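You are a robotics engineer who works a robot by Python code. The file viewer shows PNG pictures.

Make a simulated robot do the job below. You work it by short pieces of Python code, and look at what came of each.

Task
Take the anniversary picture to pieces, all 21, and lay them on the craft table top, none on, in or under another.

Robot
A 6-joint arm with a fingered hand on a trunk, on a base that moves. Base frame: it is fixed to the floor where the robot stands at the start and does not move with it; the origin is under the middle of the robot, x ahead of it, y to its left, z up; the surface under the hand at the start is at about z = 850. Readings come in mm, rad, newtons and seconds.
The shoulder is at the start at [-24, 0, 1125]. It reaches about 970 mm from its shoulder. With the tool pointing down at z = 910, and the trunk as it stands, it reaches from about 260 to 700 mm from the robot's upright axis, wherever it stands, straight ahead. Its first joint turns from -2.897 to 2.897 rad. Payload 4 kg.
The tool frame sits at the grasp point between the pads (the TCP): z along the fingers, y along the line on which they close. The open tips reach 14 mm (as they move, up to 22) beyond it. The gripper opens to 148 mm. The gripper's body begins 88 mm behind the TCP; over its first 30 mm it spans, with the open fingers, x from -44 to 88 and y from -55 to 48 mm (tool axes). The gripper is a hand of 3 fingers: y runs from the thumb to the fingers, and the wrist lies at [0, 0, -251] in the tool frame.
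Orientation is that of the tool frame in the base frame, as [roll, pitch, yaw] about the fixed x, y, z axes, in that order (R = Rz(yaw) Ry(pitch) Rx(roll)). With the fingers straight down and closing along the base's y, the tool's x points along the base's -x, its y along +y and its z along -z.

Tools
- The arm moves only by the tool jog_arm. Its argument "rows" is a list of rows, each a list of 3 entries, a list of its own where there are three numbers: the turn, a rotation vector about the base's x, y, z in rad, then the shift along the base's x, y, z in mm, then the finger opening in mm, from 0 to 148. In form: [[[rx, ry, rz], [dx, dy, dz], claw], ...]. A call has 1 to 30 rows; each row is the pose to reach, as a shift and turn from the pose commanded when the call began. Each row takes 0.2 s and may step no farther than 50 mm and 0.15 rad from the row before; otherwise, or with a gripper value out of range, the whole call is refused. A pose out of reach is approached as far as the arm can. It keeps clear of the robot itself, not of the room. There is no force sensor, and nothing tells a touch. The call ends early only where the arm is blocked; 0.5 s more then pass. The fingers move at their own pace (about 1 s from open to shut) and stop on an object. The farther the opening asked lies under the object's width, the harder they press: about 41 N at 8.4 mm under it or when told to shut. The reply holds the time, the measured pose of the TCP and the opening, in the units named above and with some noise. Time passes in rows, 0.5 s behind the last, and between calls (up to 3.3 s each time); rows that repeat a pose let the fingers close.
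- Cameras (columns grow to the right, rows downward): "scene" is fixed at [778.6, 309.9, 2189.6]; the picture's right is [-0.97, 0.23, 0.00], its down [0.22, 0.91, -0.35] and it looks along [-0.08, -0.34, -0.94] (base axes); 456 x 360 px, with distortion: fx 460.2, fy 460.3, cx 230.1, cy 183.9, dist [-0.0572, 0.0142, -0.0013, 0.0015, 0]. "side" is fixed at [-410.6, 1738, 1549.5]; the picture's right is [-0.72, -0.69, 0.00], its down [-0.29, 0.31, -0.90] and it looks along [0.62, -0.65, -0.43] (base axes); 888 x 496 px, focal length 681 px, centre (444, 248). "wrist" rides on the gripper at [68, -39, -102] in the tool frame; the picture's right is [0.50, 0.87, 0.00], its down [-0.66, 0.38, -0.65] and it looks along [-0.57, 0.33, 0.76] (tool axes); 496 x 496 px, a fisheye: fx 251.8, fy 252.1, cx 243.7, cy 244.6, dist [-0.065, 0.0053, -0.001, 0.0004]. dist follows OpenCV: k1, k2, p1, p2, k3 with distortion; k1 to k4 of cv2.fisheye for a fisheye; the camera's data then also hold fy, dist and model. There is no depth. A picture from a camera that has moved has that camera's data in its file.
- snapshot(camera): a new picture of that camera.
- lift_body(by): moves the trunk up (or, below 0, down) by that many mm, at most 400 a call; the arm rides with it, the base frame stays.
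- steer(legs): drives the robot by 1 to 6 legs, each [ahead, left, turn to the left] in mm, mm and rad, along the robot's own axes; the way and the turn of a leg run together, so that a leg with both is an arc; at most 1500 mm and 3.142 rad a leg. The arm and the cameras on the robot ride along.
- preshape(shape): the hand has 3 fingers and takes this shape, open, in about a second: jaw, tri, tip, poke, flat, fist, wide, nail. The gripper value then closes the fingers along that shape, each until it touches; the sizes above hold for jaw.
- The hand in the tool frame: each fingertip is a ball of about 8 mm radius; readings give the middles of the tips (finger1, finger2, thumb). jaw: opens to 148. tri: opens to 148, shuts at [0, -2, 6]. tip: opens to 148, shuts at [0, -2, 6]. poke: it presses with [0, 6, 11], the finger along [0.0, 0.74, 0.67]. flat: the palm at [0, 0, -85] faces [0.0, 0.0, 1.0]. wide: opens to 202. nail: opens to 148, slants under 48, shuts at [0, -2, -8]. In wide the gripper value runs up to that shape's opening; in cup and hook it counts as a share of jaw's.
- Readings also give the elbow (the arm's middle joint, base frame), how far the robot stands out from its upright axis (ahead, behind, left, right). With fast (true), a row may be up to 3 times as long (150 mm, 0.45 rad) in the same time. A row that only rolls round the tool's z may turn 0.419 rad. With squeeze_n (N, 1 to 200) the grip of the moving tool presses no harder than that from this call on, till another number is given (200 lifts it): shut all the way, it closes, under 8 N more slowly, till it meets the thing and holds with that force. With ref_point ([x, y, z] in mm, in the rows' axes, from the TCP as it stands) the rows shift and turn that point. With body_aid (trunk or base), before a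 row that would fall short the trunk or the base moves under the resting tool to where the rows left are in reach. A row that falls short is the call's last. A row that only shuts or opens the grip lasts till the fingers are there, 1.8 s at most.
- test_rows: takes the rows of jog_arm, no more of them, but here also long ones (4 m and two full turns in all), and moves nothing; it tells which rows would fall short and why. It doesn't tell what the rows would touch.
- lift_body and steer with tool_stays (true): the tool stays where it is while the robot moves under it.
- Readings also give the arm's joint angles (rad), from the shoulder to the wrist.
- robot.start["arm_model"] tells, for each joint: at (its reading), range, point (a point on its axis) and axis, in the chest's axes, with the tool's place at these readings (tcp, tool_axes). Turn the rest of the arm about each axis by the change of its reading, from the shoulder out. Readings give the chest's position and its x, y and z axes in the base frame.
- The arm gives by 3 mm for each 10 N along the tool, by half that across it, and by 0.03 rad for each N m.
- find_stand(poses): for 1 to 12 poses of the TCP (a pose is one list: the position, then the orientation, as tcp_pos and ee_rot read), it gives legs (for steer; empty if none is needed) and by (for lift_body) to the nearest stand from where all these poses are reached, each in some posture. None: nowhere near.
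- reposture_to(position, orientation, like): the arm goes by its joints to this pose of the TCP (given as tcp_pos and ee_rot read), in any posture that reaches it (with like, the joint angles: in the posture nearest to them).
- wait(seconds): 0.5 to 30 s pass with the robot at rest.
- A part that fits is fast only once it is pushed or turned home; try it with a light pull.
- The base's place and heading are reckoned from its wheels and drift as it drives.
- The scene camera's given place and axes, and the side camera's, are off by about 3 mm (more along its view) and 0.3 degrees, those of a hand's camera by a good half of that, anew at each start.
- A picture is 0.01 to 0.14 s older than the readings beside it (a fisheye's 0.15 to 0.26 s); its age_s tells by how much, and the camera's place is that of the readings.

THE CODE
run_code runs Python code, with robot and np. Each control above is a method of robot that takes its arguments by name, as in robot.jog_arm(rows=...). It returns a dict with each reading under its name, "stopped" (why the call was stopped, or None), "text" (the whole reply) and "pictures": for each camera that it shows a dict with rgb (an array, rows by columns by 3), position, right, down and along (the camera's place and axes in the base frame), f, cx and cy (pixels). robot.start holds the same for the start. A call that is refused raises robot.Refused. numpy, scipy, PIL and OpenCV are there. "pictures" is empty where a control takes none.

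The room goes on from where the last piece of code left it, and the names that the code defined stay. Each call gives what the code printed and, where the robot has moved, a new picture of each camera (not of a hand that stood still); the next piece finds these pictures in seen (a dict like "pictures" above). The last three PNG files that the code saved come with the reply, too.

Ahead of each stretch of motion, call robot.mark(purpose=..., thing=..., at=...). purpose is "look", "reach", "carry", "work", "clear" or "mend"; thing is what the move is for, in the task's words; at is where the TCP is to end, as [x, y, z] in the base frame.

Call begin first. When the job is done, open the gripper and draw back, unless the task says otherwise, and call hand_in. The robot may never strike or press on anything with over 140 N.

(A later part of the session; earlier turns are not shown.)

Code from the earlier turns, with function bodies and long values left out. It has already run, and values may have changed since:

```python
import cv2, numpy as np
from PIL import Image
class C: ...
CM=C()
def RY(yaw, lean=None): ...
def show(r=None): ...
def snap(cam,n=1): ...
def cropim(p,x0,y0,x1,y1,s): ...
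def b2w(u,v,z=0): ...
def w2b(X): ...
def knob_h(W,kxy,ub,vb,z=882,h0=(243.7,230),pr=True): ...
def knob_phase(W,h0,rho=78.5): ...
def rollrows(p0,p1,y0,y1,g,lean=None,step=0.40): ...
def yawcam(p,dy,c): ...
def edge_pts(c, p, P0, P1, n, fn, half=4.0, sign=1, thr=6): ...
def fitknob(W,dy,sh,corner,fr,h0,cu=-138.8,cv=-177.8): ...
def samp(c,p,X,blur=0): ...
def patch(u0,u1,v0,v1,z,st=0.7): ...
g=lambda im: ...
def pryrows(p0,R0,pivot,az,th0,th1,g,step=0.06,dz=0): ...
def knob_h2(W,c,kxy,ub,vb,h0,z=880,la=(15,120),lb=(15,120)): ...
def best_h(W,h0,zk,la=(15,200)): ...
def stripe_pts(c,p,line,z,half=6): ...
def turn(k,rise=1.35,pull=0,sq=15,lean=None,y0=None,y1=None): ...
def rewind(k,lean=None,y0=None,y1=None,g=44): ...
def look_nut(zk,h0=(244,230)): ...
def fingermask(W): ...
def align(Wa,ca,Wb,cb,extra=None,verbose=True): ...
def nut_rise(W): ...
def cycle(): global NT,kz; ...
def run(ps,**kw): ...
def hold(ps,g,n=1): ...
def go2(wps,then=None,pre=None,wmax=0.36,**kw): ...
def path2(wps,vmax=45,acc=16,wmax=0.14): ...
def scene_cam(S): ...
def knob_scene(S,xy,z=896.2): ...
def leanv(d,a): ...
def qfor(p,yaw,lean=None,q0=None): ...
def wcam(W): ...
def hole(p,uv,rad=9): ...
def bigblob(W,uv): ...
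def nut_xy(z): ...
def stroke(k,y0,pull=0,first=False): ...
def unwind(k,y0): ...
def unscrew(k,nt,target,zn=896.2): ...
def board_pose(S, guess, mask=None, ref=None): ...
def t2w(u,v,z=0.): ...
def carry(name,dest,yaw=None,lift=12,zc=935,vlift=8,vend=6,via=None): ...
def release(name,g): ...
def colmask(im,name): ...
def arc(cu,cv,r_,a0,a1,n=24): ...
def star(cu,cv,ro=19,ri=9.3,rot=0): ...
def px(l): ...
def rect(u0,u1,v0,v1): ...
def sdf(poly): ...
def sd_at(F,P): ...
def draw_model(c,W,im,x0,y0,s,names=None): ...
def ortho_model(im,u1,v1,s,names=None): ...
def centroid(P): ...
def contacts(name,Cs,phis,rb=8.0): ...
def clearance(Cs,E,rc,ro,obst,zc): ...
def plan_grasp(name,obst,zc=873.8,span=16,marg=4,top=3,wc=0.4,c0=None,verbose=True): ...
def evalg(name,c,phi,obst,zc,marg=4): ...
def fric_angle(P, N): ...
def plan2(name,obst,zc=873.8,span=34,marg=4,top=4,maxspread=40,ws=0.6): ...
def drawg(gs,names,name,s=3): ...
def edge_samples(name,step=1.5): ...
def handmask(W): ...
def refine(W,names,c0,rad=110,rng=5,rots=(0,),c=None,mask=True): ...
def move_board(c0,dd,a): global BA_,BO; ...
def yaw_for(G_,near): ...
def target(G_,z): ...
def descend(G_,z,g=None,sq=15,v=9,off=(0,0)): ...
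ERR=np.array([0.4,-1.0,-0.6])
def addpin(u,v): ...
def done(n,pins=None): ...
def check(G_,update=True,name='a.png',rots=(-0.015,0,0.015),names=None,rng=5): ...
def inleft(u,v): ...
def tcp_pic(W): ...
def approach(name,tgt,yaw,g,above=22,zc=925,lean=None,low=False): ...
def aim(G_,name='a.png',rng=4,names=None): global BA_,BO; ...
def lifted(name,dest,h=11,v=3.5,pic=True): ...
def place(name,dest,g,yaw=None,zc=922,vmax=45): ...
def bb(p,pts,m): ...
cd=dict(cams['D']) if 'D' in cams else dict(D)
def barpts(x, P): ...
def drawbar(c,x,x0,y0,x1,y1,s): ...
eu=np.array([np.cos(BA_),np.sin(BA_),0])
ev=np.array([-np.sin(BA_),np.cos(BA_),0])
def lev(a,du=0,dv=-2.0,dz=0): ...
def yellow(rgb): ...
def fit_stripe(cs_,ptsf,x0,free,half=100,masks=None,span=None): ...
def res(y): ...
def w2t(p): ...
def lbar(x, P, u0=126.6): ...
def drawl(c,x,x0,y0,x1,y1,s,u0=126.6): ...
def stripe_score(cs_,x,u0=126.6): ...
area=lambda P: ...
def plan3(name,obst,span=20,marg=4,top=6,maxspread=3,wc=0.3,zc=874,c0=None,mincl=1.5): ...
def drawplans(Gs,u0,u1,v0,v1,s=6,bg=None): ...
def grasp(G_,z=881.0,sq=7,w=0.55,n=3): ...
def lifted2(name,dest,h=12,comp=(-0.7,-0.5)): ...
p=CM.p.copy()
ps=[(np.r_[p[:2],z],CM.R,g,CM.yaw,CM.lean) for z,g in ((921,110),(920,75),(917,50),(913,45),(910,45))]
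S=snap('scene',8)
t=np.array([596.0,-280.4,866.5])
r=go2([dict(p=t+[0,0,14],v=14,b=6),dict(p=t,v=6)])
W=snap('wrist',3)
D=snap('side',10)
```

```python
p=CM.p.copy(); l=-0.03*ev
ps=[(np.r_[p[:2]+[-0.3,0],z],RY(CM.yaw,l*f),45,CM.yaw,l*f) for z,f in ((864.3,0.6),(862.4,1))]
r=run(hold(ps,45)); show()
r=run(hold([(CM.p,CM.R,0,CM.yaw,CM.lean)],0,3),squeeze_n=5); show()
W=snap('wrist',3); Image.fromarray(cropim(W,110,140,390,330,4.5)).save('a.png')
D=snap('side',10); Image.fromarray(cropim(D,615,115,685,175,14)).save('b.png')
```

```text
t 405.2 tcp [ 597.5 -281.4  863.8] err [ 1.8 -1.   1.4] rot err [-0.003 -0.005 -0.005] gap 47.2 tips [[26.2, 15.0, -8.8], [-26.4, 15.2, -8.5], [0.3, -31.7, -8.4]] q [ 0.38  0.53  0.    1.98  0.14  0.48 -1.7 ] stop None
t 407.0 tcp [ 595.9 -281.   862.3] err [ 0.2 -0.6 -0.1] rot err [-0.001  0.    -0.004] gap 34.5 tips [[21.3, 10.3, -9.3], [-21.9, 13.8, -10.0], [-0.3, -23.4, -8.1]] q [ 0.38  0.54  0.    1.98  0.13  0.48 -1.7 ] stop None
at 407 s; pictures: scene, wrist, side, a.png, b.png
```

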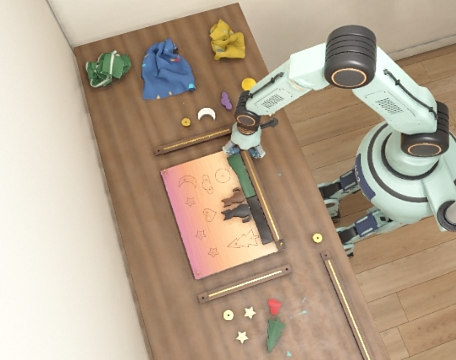

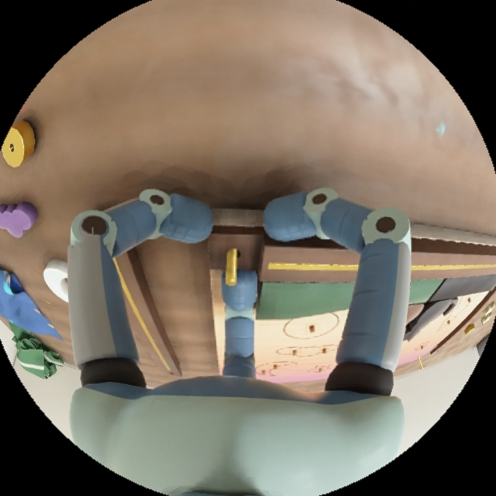

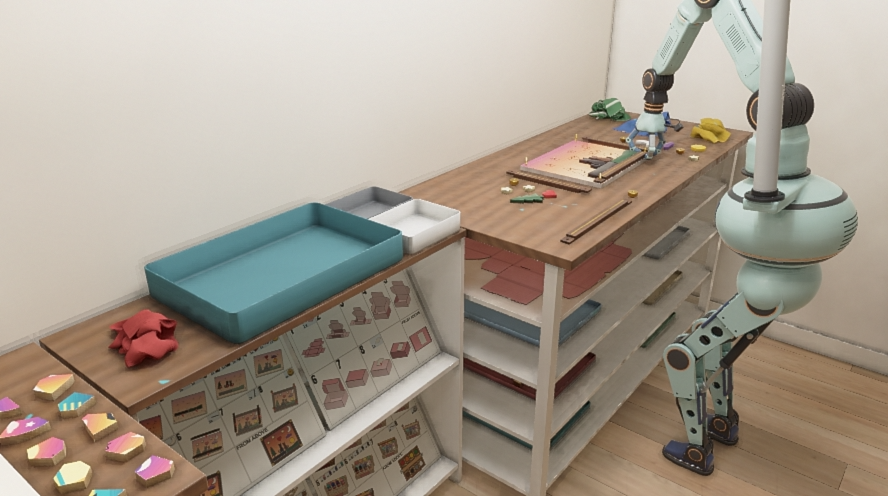

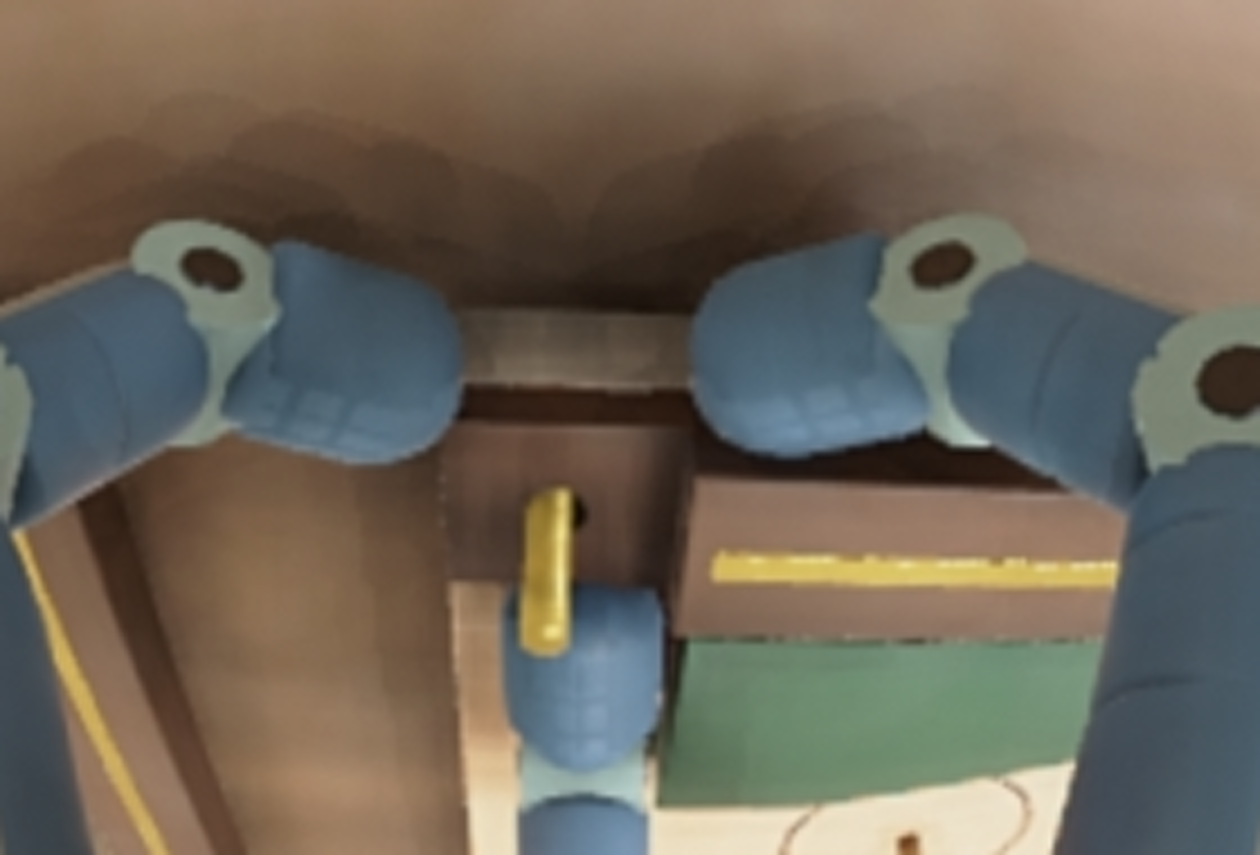

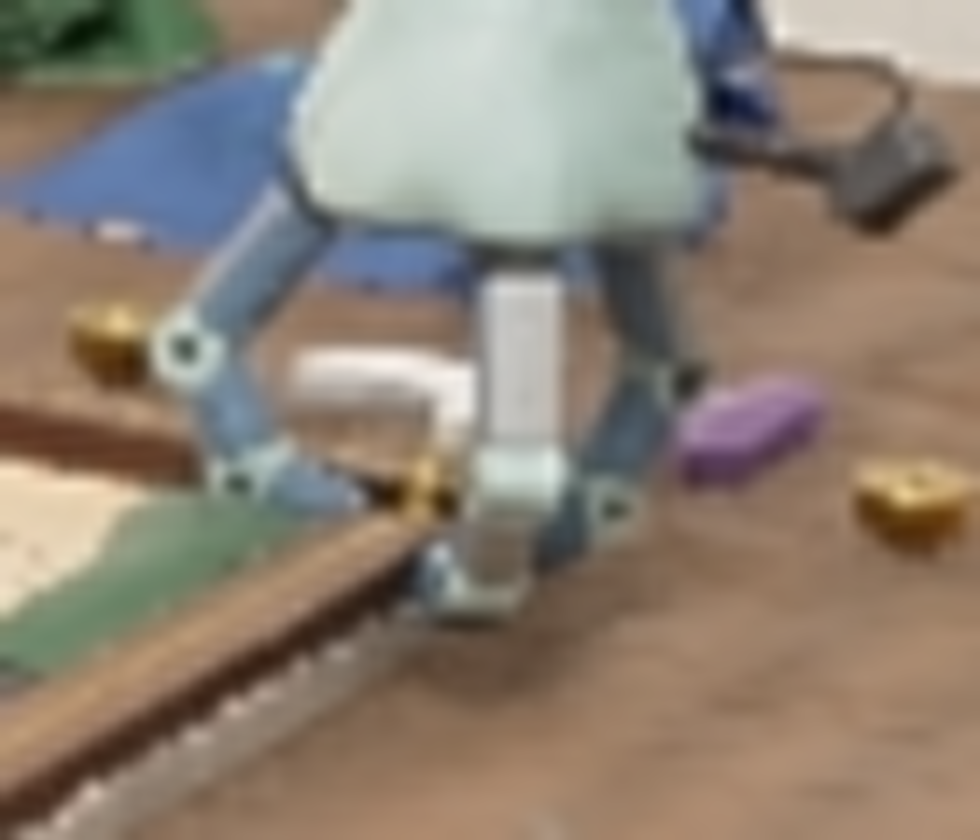

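```python
robot.mark(purpose='work',thing='near frame bar',at=[float(a) for a in CM.p+[0,0,31]])
Wa=W; p=CM.p.copy(); c=np.array([-0.5,0,0])
ps=[(p+c*min(1,z/2.6)+[0,0,z],CM.R,CM.g,CM.yaw,CM.lean) for z in [1.2,2.6,4.2,6,8,10]]
r=run(ps); show(); W=snap('wrist',2)
Image.fromarray(np.hstack([cropim(Wa,150,160,330,330,4),cropim(W,150,160,330,330,4)])).save('a.png')
D=snap('side',6); Image.fromarray(cropim(D,580,120,680,195,10)).save('b.png')
```

```text
t 408.6 tcp [ 596.1 -282.   872.4] err [ 0.9 -1.6  0. ] rot err [-0.004  0.002 -0.003] gap 33.8 tips [[20.0, 10.8, -9.3], [-21.9, 11.6, -9.0], [-0.3, -23.4, -8.1]] q [ 0.38  0.52  0.    1.98  0.13  0.5  -1.69] stop None
at 409 s; pictures: scene, wrist, side, a.png, b.png
```

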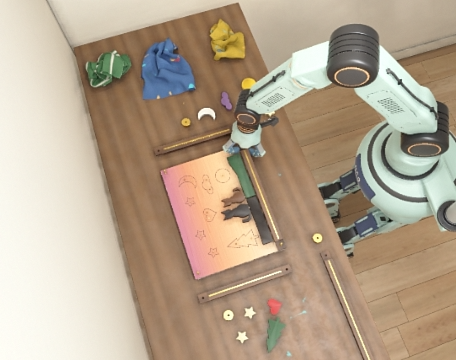

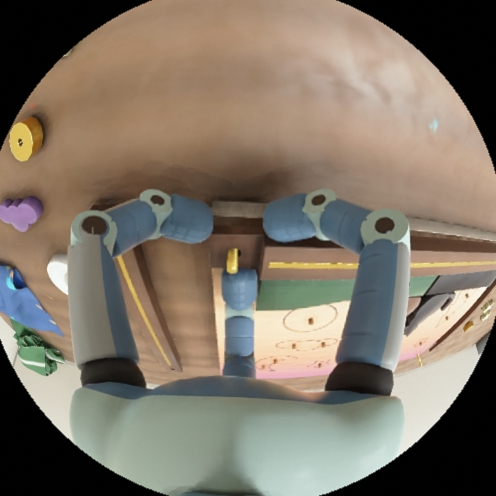

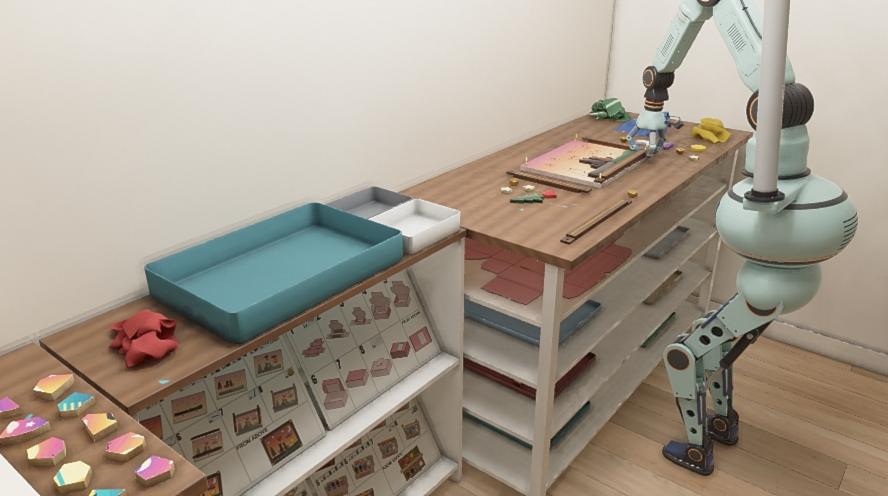

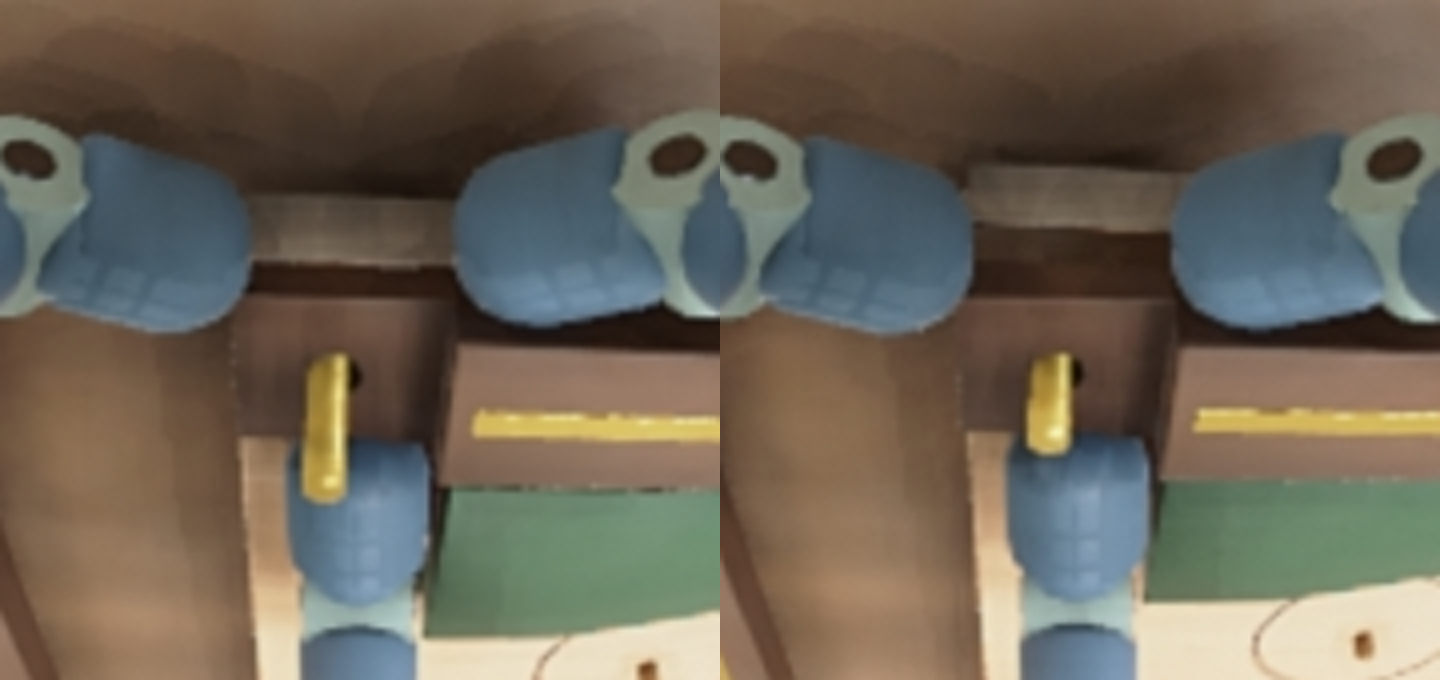

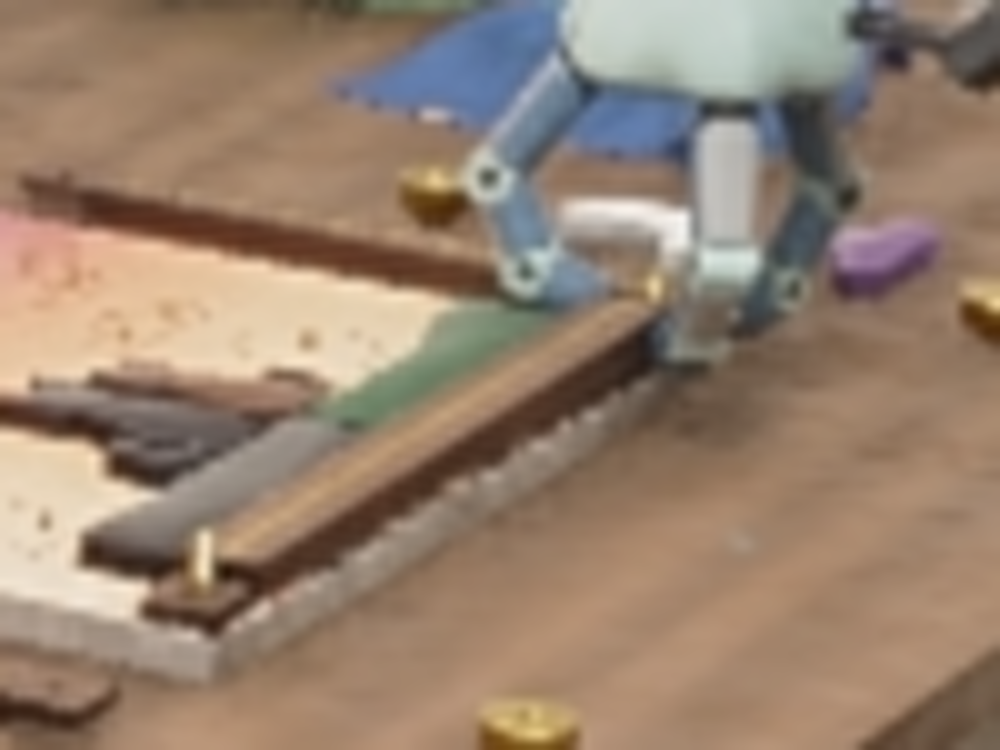

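```python
p=CM.p.copy(); l0=CM.lean.copy(); ps=[]
for z in [2.5,6,10,14,18,21.5,23.5]:
    a=min((10+z)/331,z/331*2.5); l=l0-a*eu
    ps.append((p+[0,0,z]+ev*(-7*a-0.4*min(1,z/6)),RY(CM.yaw,l),0,CM.yaw,l))
r=run(ps); show(); Wa=W; W=snap('wrist',2)
Image.fromarray(np.hstack([cropim(Wa,150,160,330,330,4),cropim(W,150,160,330,330,4)])).save('a.png')
D=snap('side',6); Image.fromarray(cropim(D,580,120,680,195,10)).save('b.png')
```

```text
t 410.3 tcp [ 596.  -282.6  895. ] err [ 0.7 -1.1 -0.9] rot err [ 0.001  0.002 -0.003] gap 33.0 tips [[20.0, 10.8, -9.3], [-21.8, 11.7, -10.0], [-0.3, -23.4, -8.1]] q [ 0.34  0.45  0.    2.01 -0.07  0.48 -1.48] stop None
at 410 s; pictures: scene, wrist, side, a.png, b.png
```

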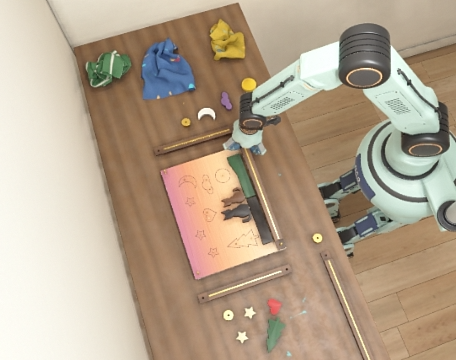

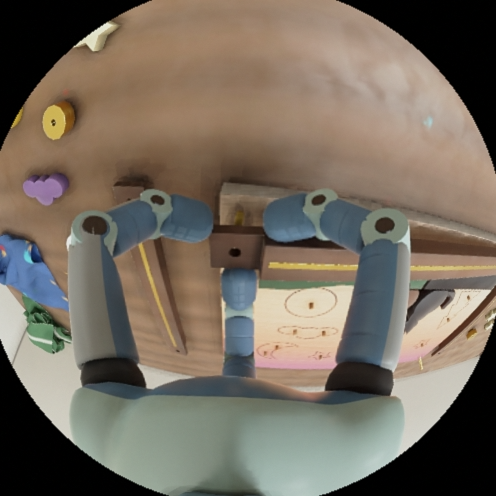

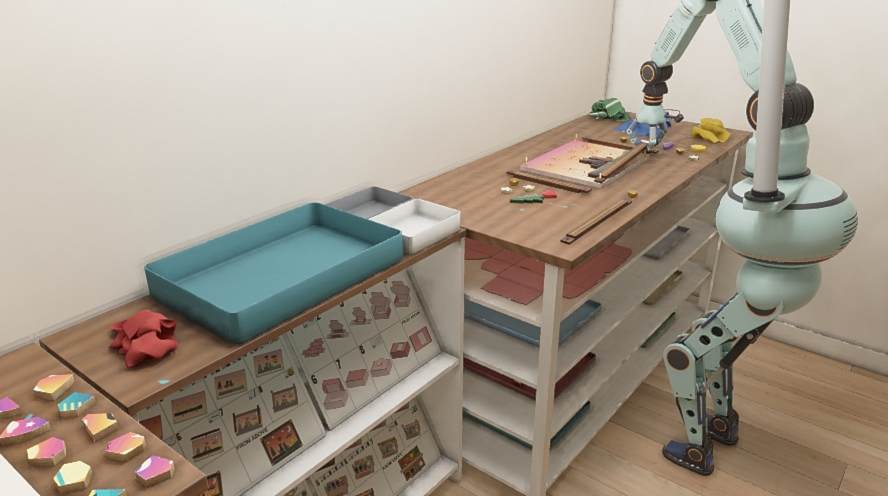

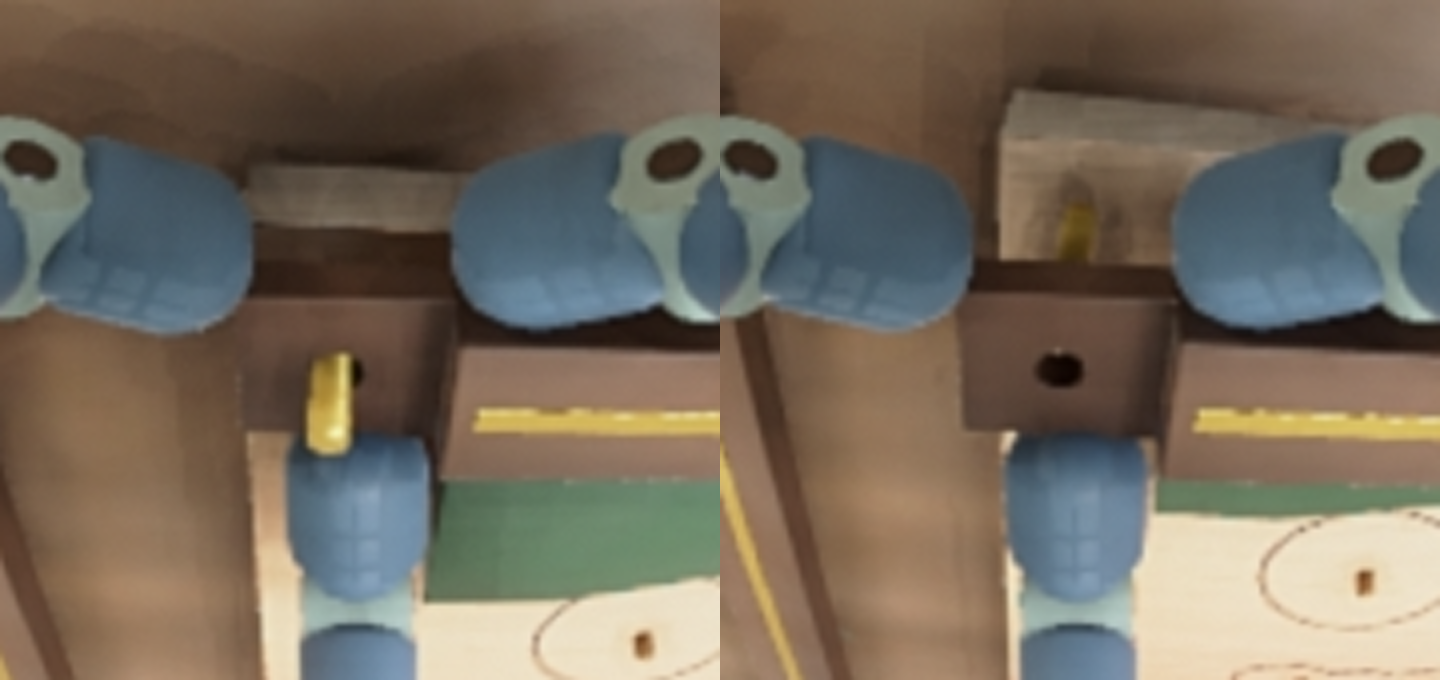

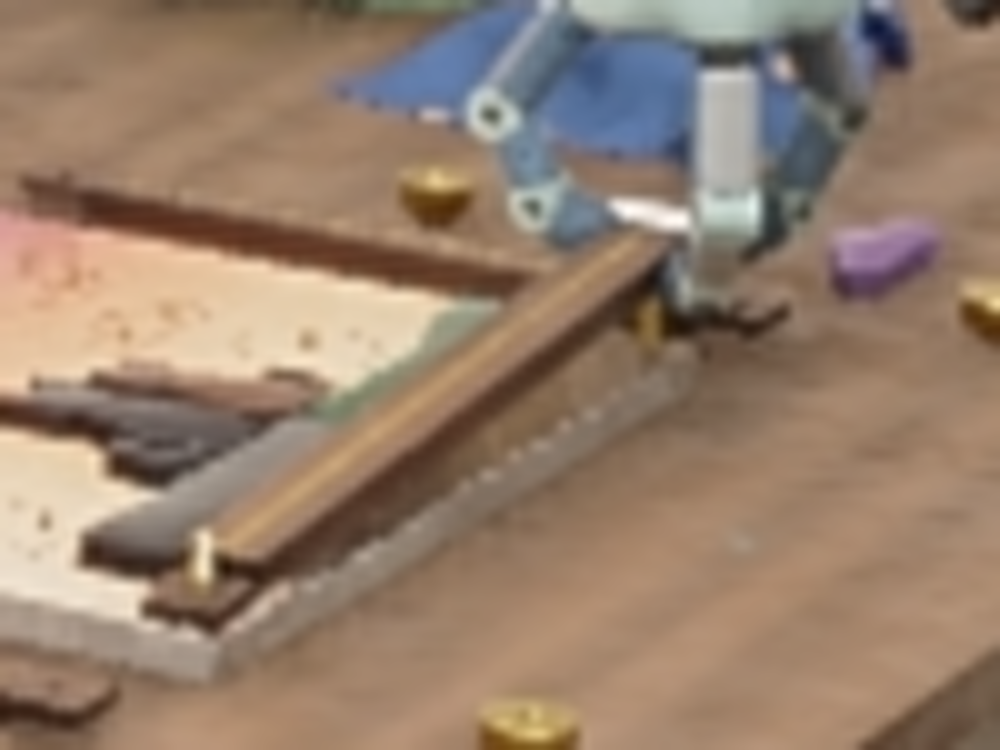

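```python
p=CM.p.copy()
robot.mark(purpose='work',thing='near frame bar',at=[float(a) for a in p-eu*6.8+[0,0,-6]])
r=go2([dict(p=p-eu*6.8+[0,0,-0.5],yaw=CM.yaw-0.019,v=4,b=2),dict(p=p-eu*6.8+[0,0,-6.2],lean=CM.lean+0.015*eu,v=2.5)]); show()
Wa=W; W=snap('wrist',2)
Image.fromarray(np.hstack([cropim(Wa,150,160,330,330,4),cropim(W,150,160,330,330,4)])).save('a.png')
D=snap('side',6); Image.fromarray(cropim(D,580,120,680,195,10)).save('b.png')
```

```text
t 411.4 tcp [ 589.4 -282.9  888.6] err [ 0.8 -0.7 -1.1] rot err [-0.006  0.    -0.   ] gap 33.0 tips [[20.0, 10.8, -9.3], [-21.8, 11.7, -10.0], [-0.3, -23.4, -8.1]] q [ 0.35  0.45  0.    2.03 -0.05  0.47 -1.48] stop None
at 411 s; pictures: scene, wrist, side, a.png, b.png
```

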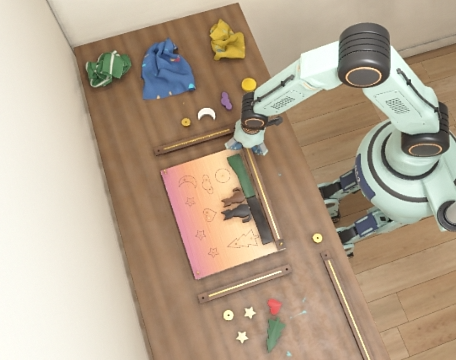

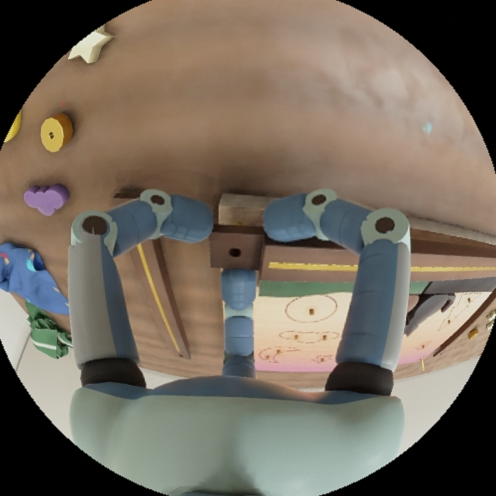

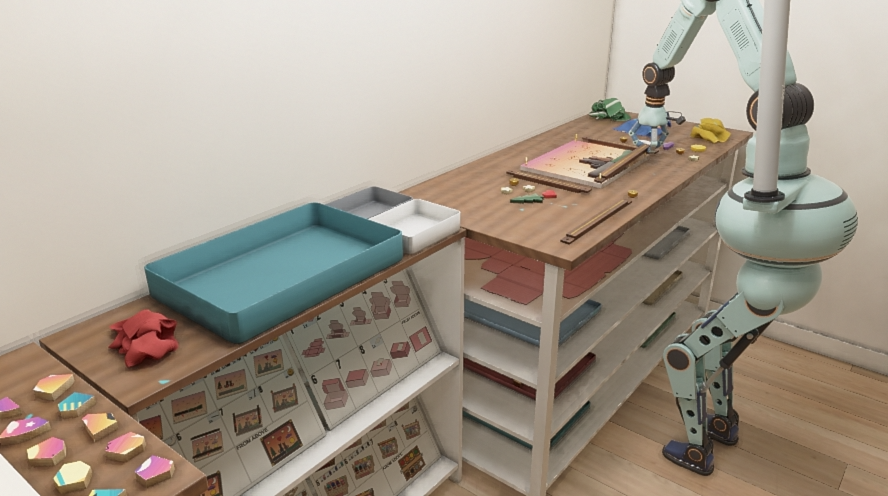

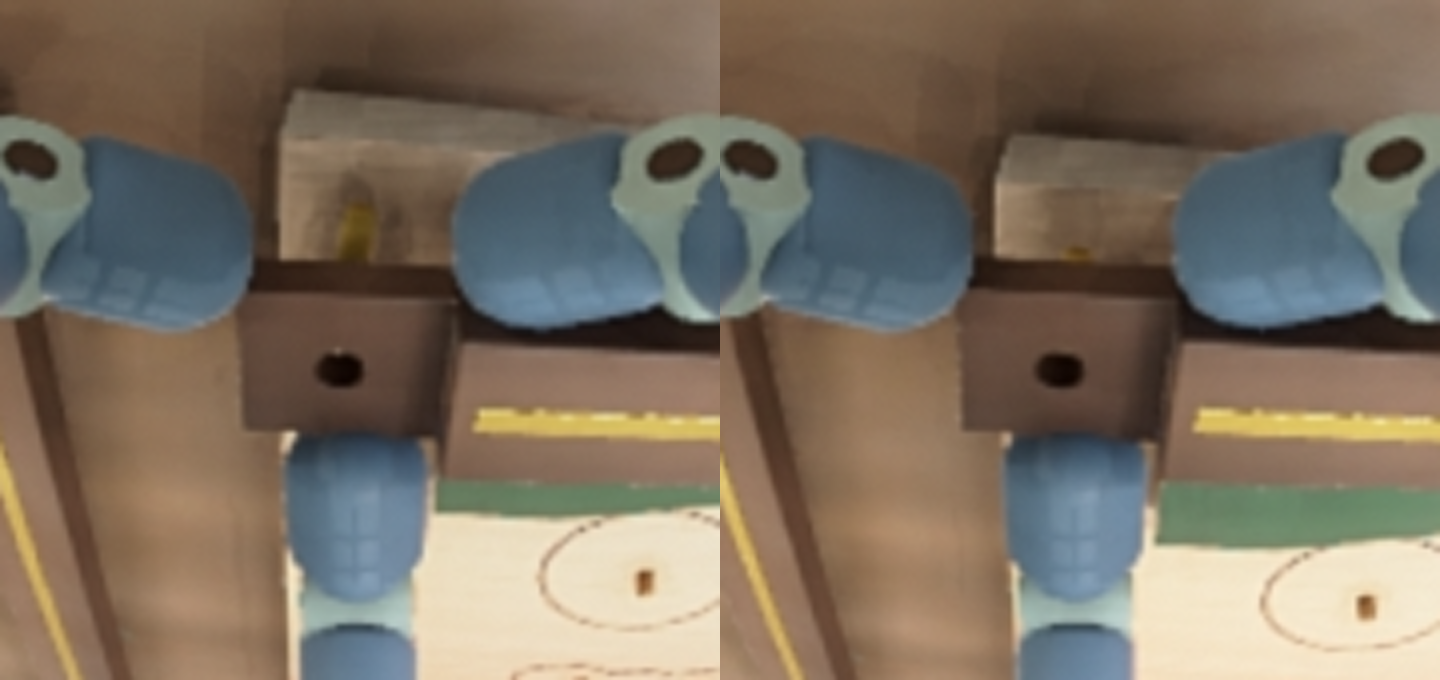

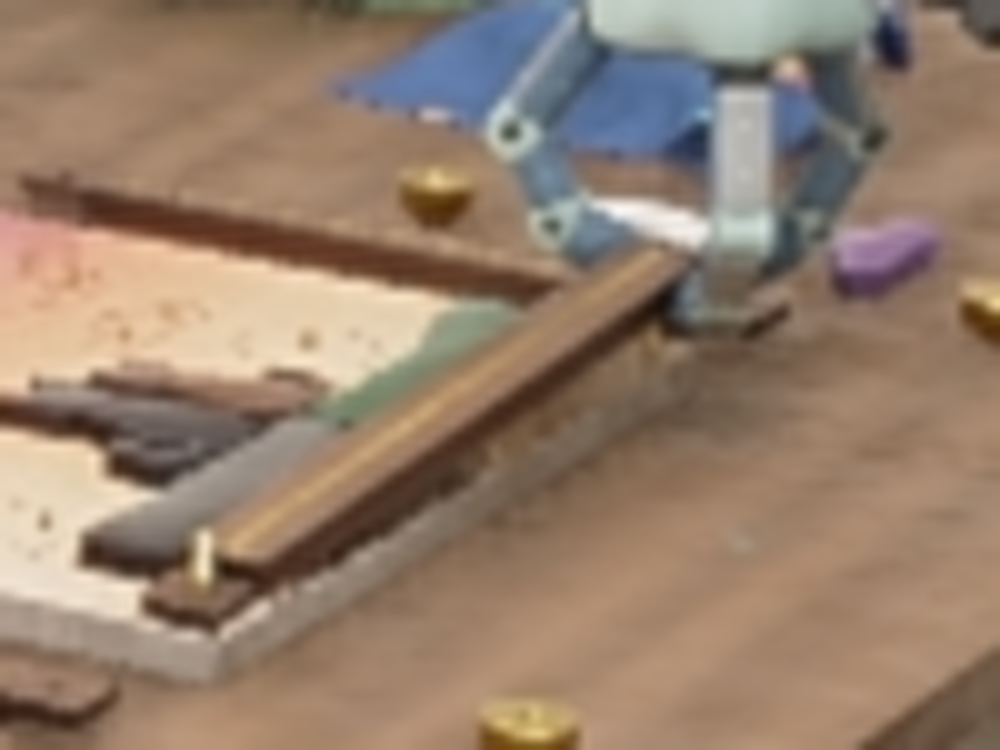

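```python
release('near frame bar',47); show()
W=snap('wrist',2); Image.fromarray(cropim(W,150,160,330,330,4)).save('c.png')
tgt=b2w(-136,12,876.0)-ERR
robot.mark(purpose='reach',thing='near frame bar',at=[float(a) for a in tgt])
p=CM.p.copy()
r=go2([dict(p=[p[0],p[1],916],b=8,bb=30,v=16),dict(p=[tgt[0],tgt[1],908],yaw=-0.416-0.019,lean=-0.077*eu,v=35,b=10,ba=25),dict(p=[tgt[0],tgt[1],898],v=10)]); show()
W=snap('wrist',3); cw=wcam(W); S=snap('scene',6); cs=scene_cam(S); D=snap('side',6); cd['rgb']=D['rgb']
xl=[-2.6,0,13.7-2,-0.077,-0.019,0]
Image.fromarray(drawl(cw,xl,0,100,496,400,2.6,u0=-126.6)).save('a.png')
Image.fromarray(np.vstack([cropim(D,580,120,680,195,8),drawl(cd,xl,580,120,680,195,8,u0=-126.6)])).save('b.png')
```

```text
t 412.5 tcp [ 589.4 -282.9  888.2] err [ 0.8 -0.7 -1.5] rot err [-0.006  0.    -0.002] gap 48.3 tips [[27.7, 15.7, -9.3], [-27.5, 15.8, -8.0], [-0.3, -31.5, -7.6]] q [ 0.35  0.46  0.    2.03 -0.05  0.47 -1.48] stop None
t 414.7 tcp [ 575.6 -107.5  897.6] err [ 0.4 -1.3 -0.4] rot err [-0.003  0.003  0.001] gap 48.1 tips [[27.4, 16.2, -7.9], [-27.5, 15.8, -8.0], [-0.3, -31.5, -7.6]] q [-0.06  0.38  0.    2.14 -0.18  0.5  -0.92] stop None
at 415 s; pictures: scene, wrist, side, c.png, a.png, b.png
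```

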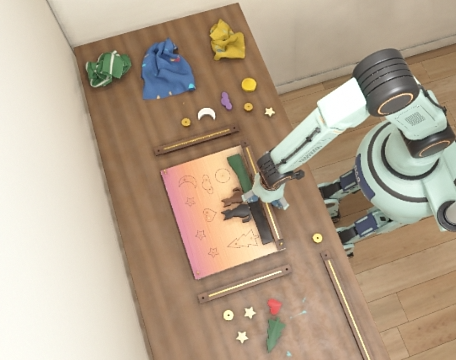

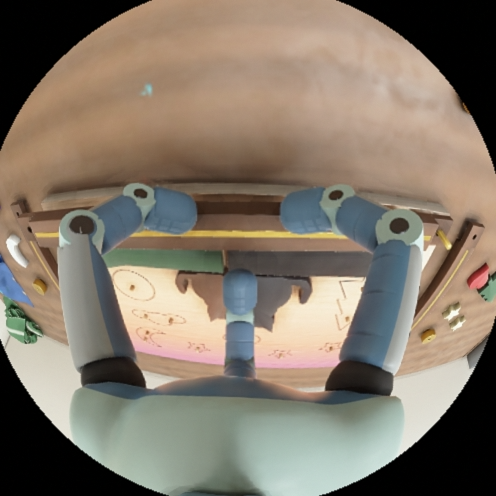

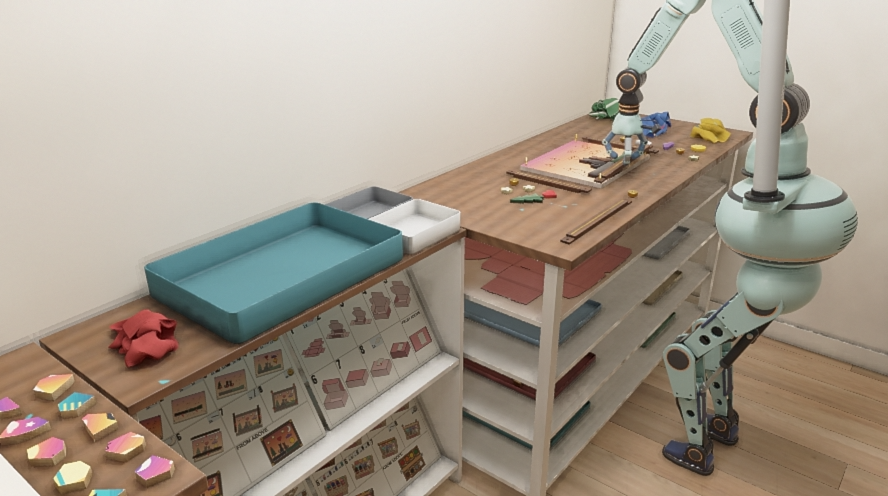

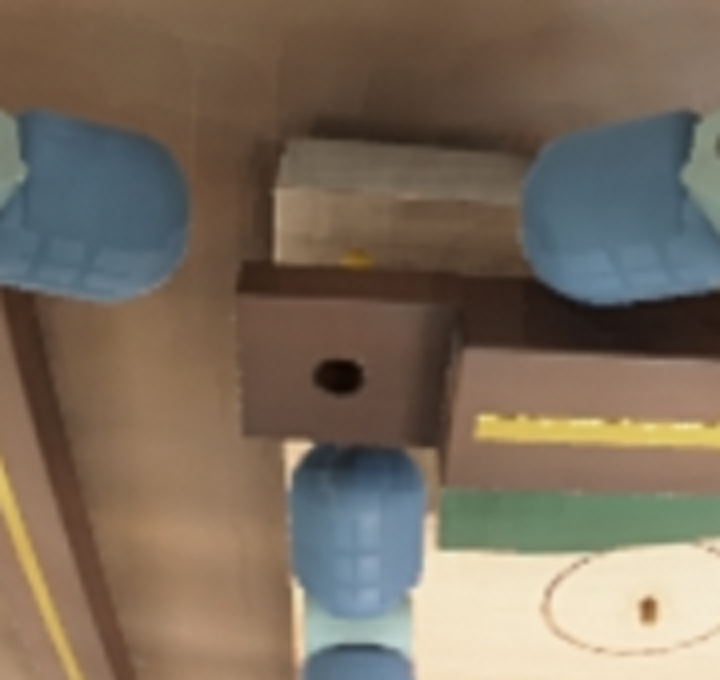

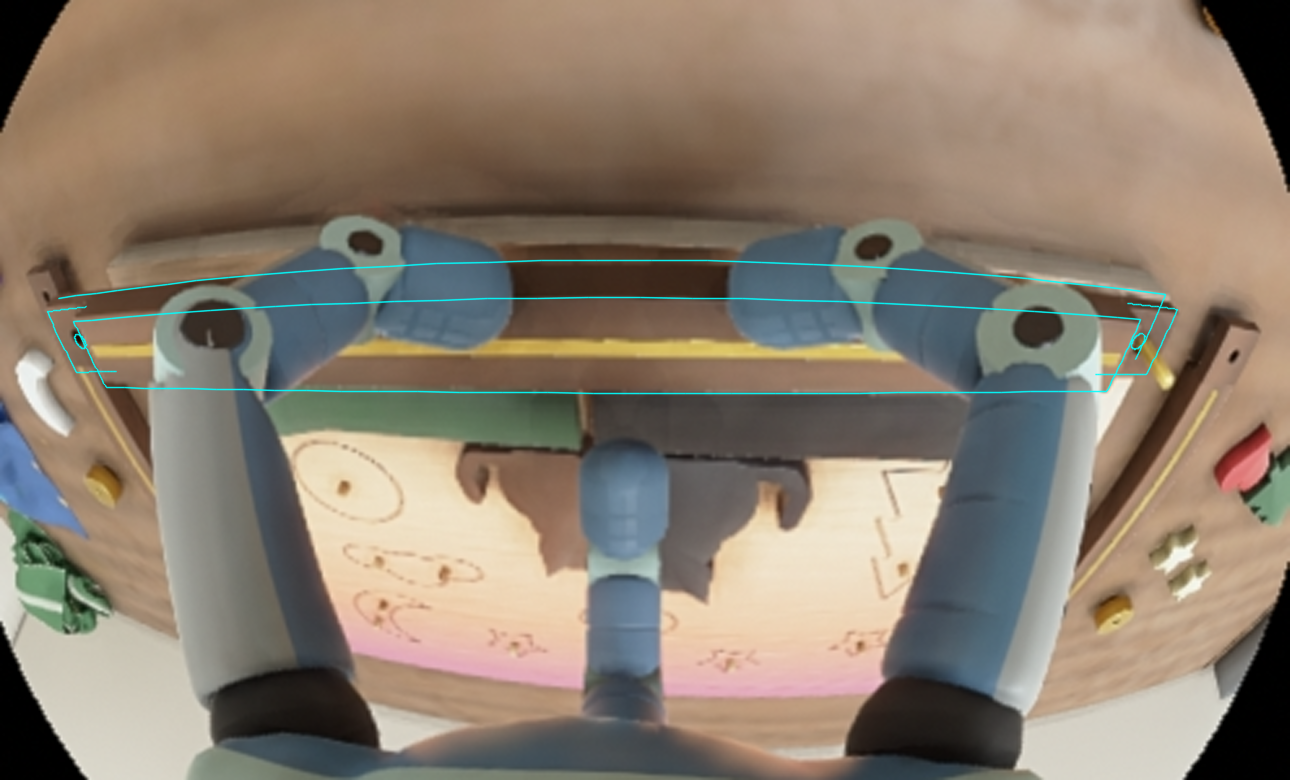

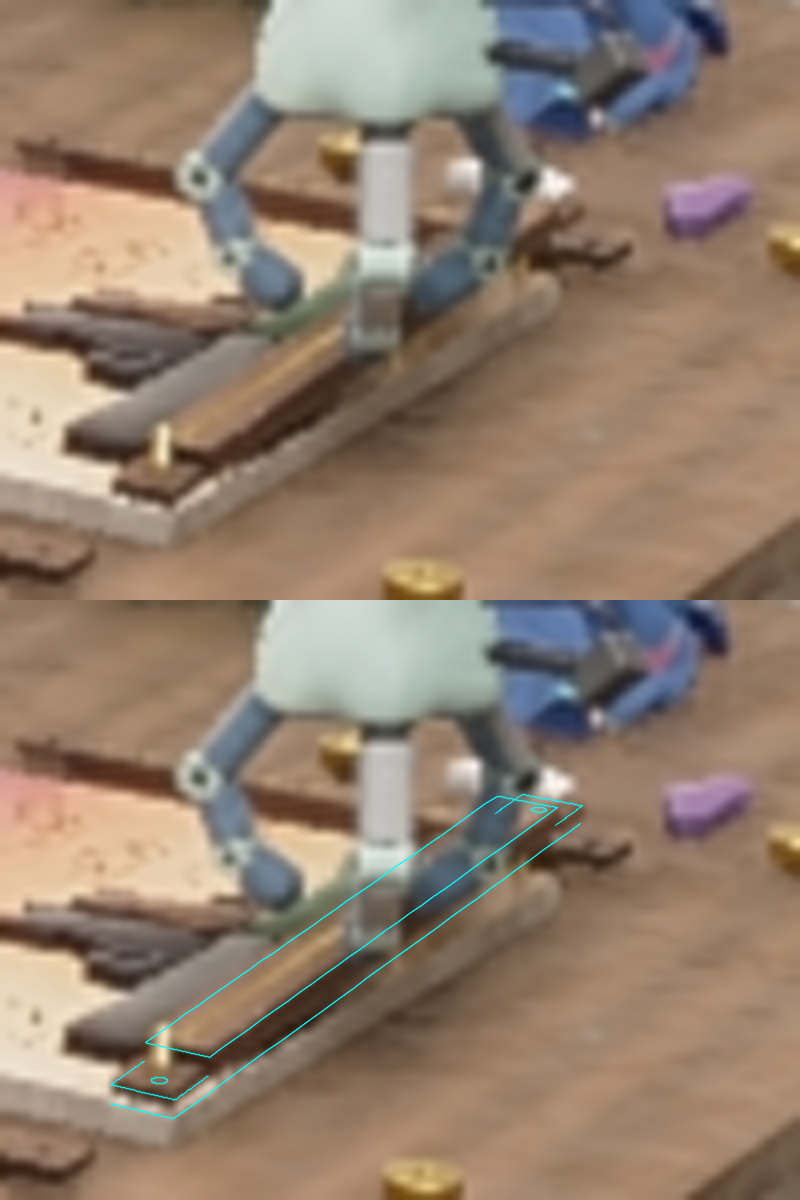

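```python
print(w2b(tcp_pic(W)),tcp_pic(W),w2b(CM.p))
d=np.array([-136.6,12])-w2b(tcp_pic(W)); t=CM.p+0.6*(eu*d[0]+ev*d[1])+0.4*(b2w(-136.6,12)-ERR-CM.p); t[2]=876.2; print(t)
ps=hold(path2([dict(p=t+[0,0,15],v=10,b=5),dict(p=t,v=7)]),0,3)
r=run(ps,squeeze_n=5); show()
W=snap('wrist',3); cw=wcam(W)
Image.fromarray(drawl(cw,xl,0,100,496,400,2.6,u0=-126.6)).save('a.png')
D0=snap('side',6); Image.fromarray(cropim(D0,580,120,680,195,10)).save('b.png')
```

```text
[-134.97190594   12.65699207] [ 576.54922031 -106.39762138  897.94626176] [-136.2903979    13.03714467]
[ 574.03001405 -106.68360828  876.2       ]
t 417.0 tcp [ 574.4 -107.   877.6] err [ 0.4 -0.3  1.4] rot err [-0.003 -0.     0.004] gap 33.0 tips [[18.7, 9.3, -9.5], [-23.2, 13.0, -9.3], [0.3, -24.1, -8.8]] q [-0.06  0.42  0.    2.14 -0.2   0.45 -0.9 ] stop None
at 417 s; pictures: scene, wrist, side, a.png, b.png
```

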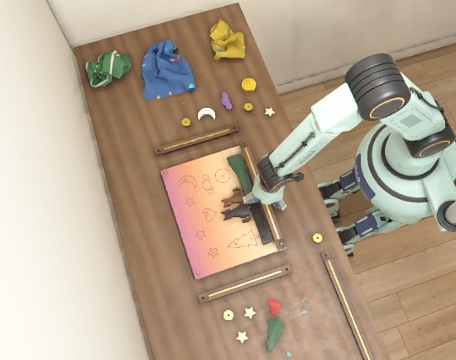

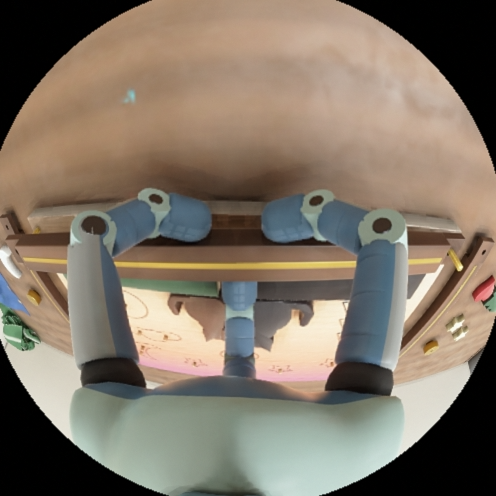

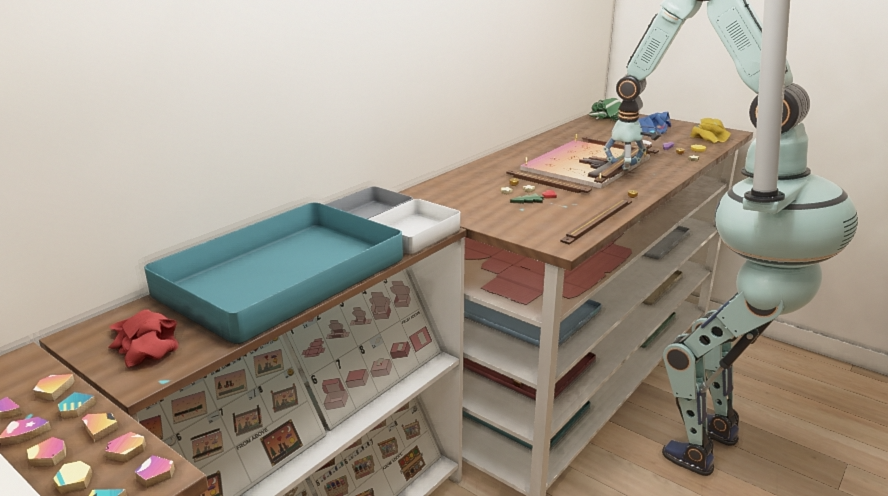

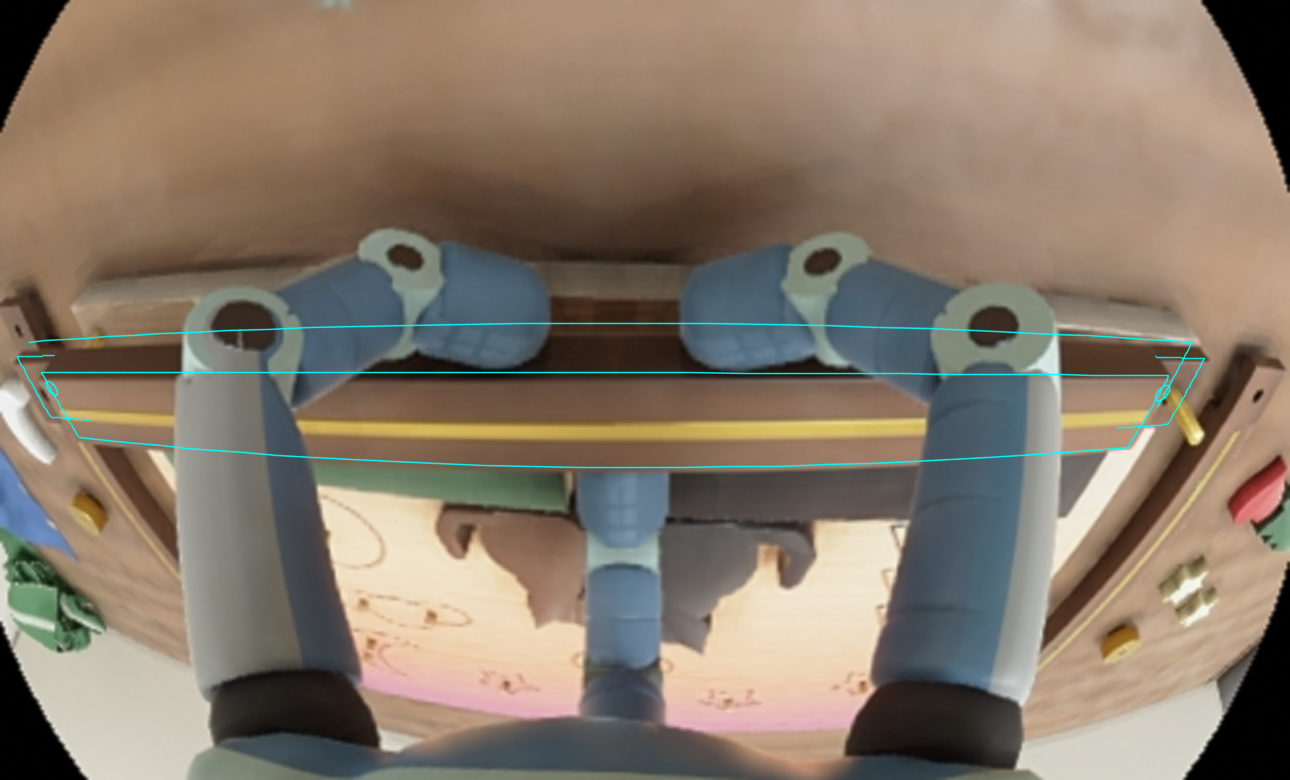

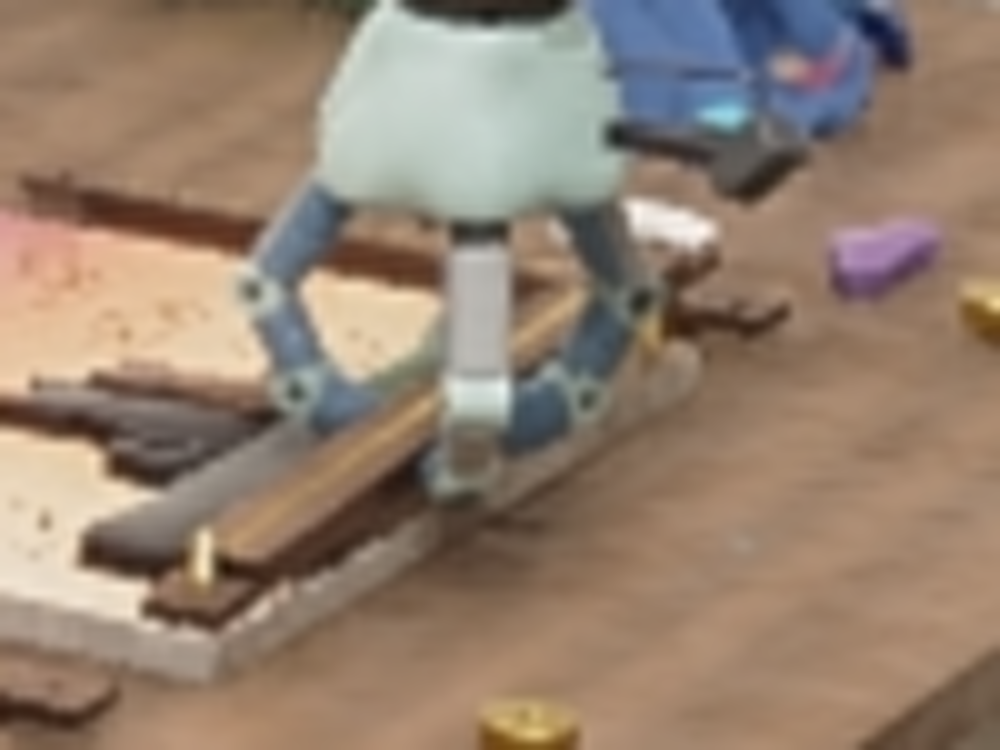

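```python
dest=t2w(-204,12,865)
robot.mark(purpose='carry',thing='near frame bar',at=[float(a) for a in dest])
p=CM.p.copy(); ps=[]
for z in [1.5,3.5,6,9,12,15,18,21]:
    a=-0.077+np.clip((z-2)/177,0,0.09); l=a*eu
    ps.append((p+[0,0,z]+(ev*0.8-eu*0.4)*min(1,z/3),RY(CM.yaw,l),0,CM.yaw,l))
r=run(ps); show()
W=snap('wrist',2); Image.fromarray(cropim(W,0,130,496,380,2.6)).save('a.png')
D=snap('side',6); Image.fromarray(cropim(D,580,120,680,195,10)).save('b.png')
```

```text
t 419.1 tcp [ 574.6 -104.9  896.4] err [ 1.1  1.  -0.8] rot err [-0.002  0.     0.002] gap 31.7 tips [[17.8, 8.1, -9.0], [-22.6, 13.0, -8.2], [-0.4, -22.1, -8.6]] q [-0.    0.38  0.    2.14  0.02  0.49 -1.15] stop None
at 419 s; pictures: scene, wrist, side, a.png, b.png
```

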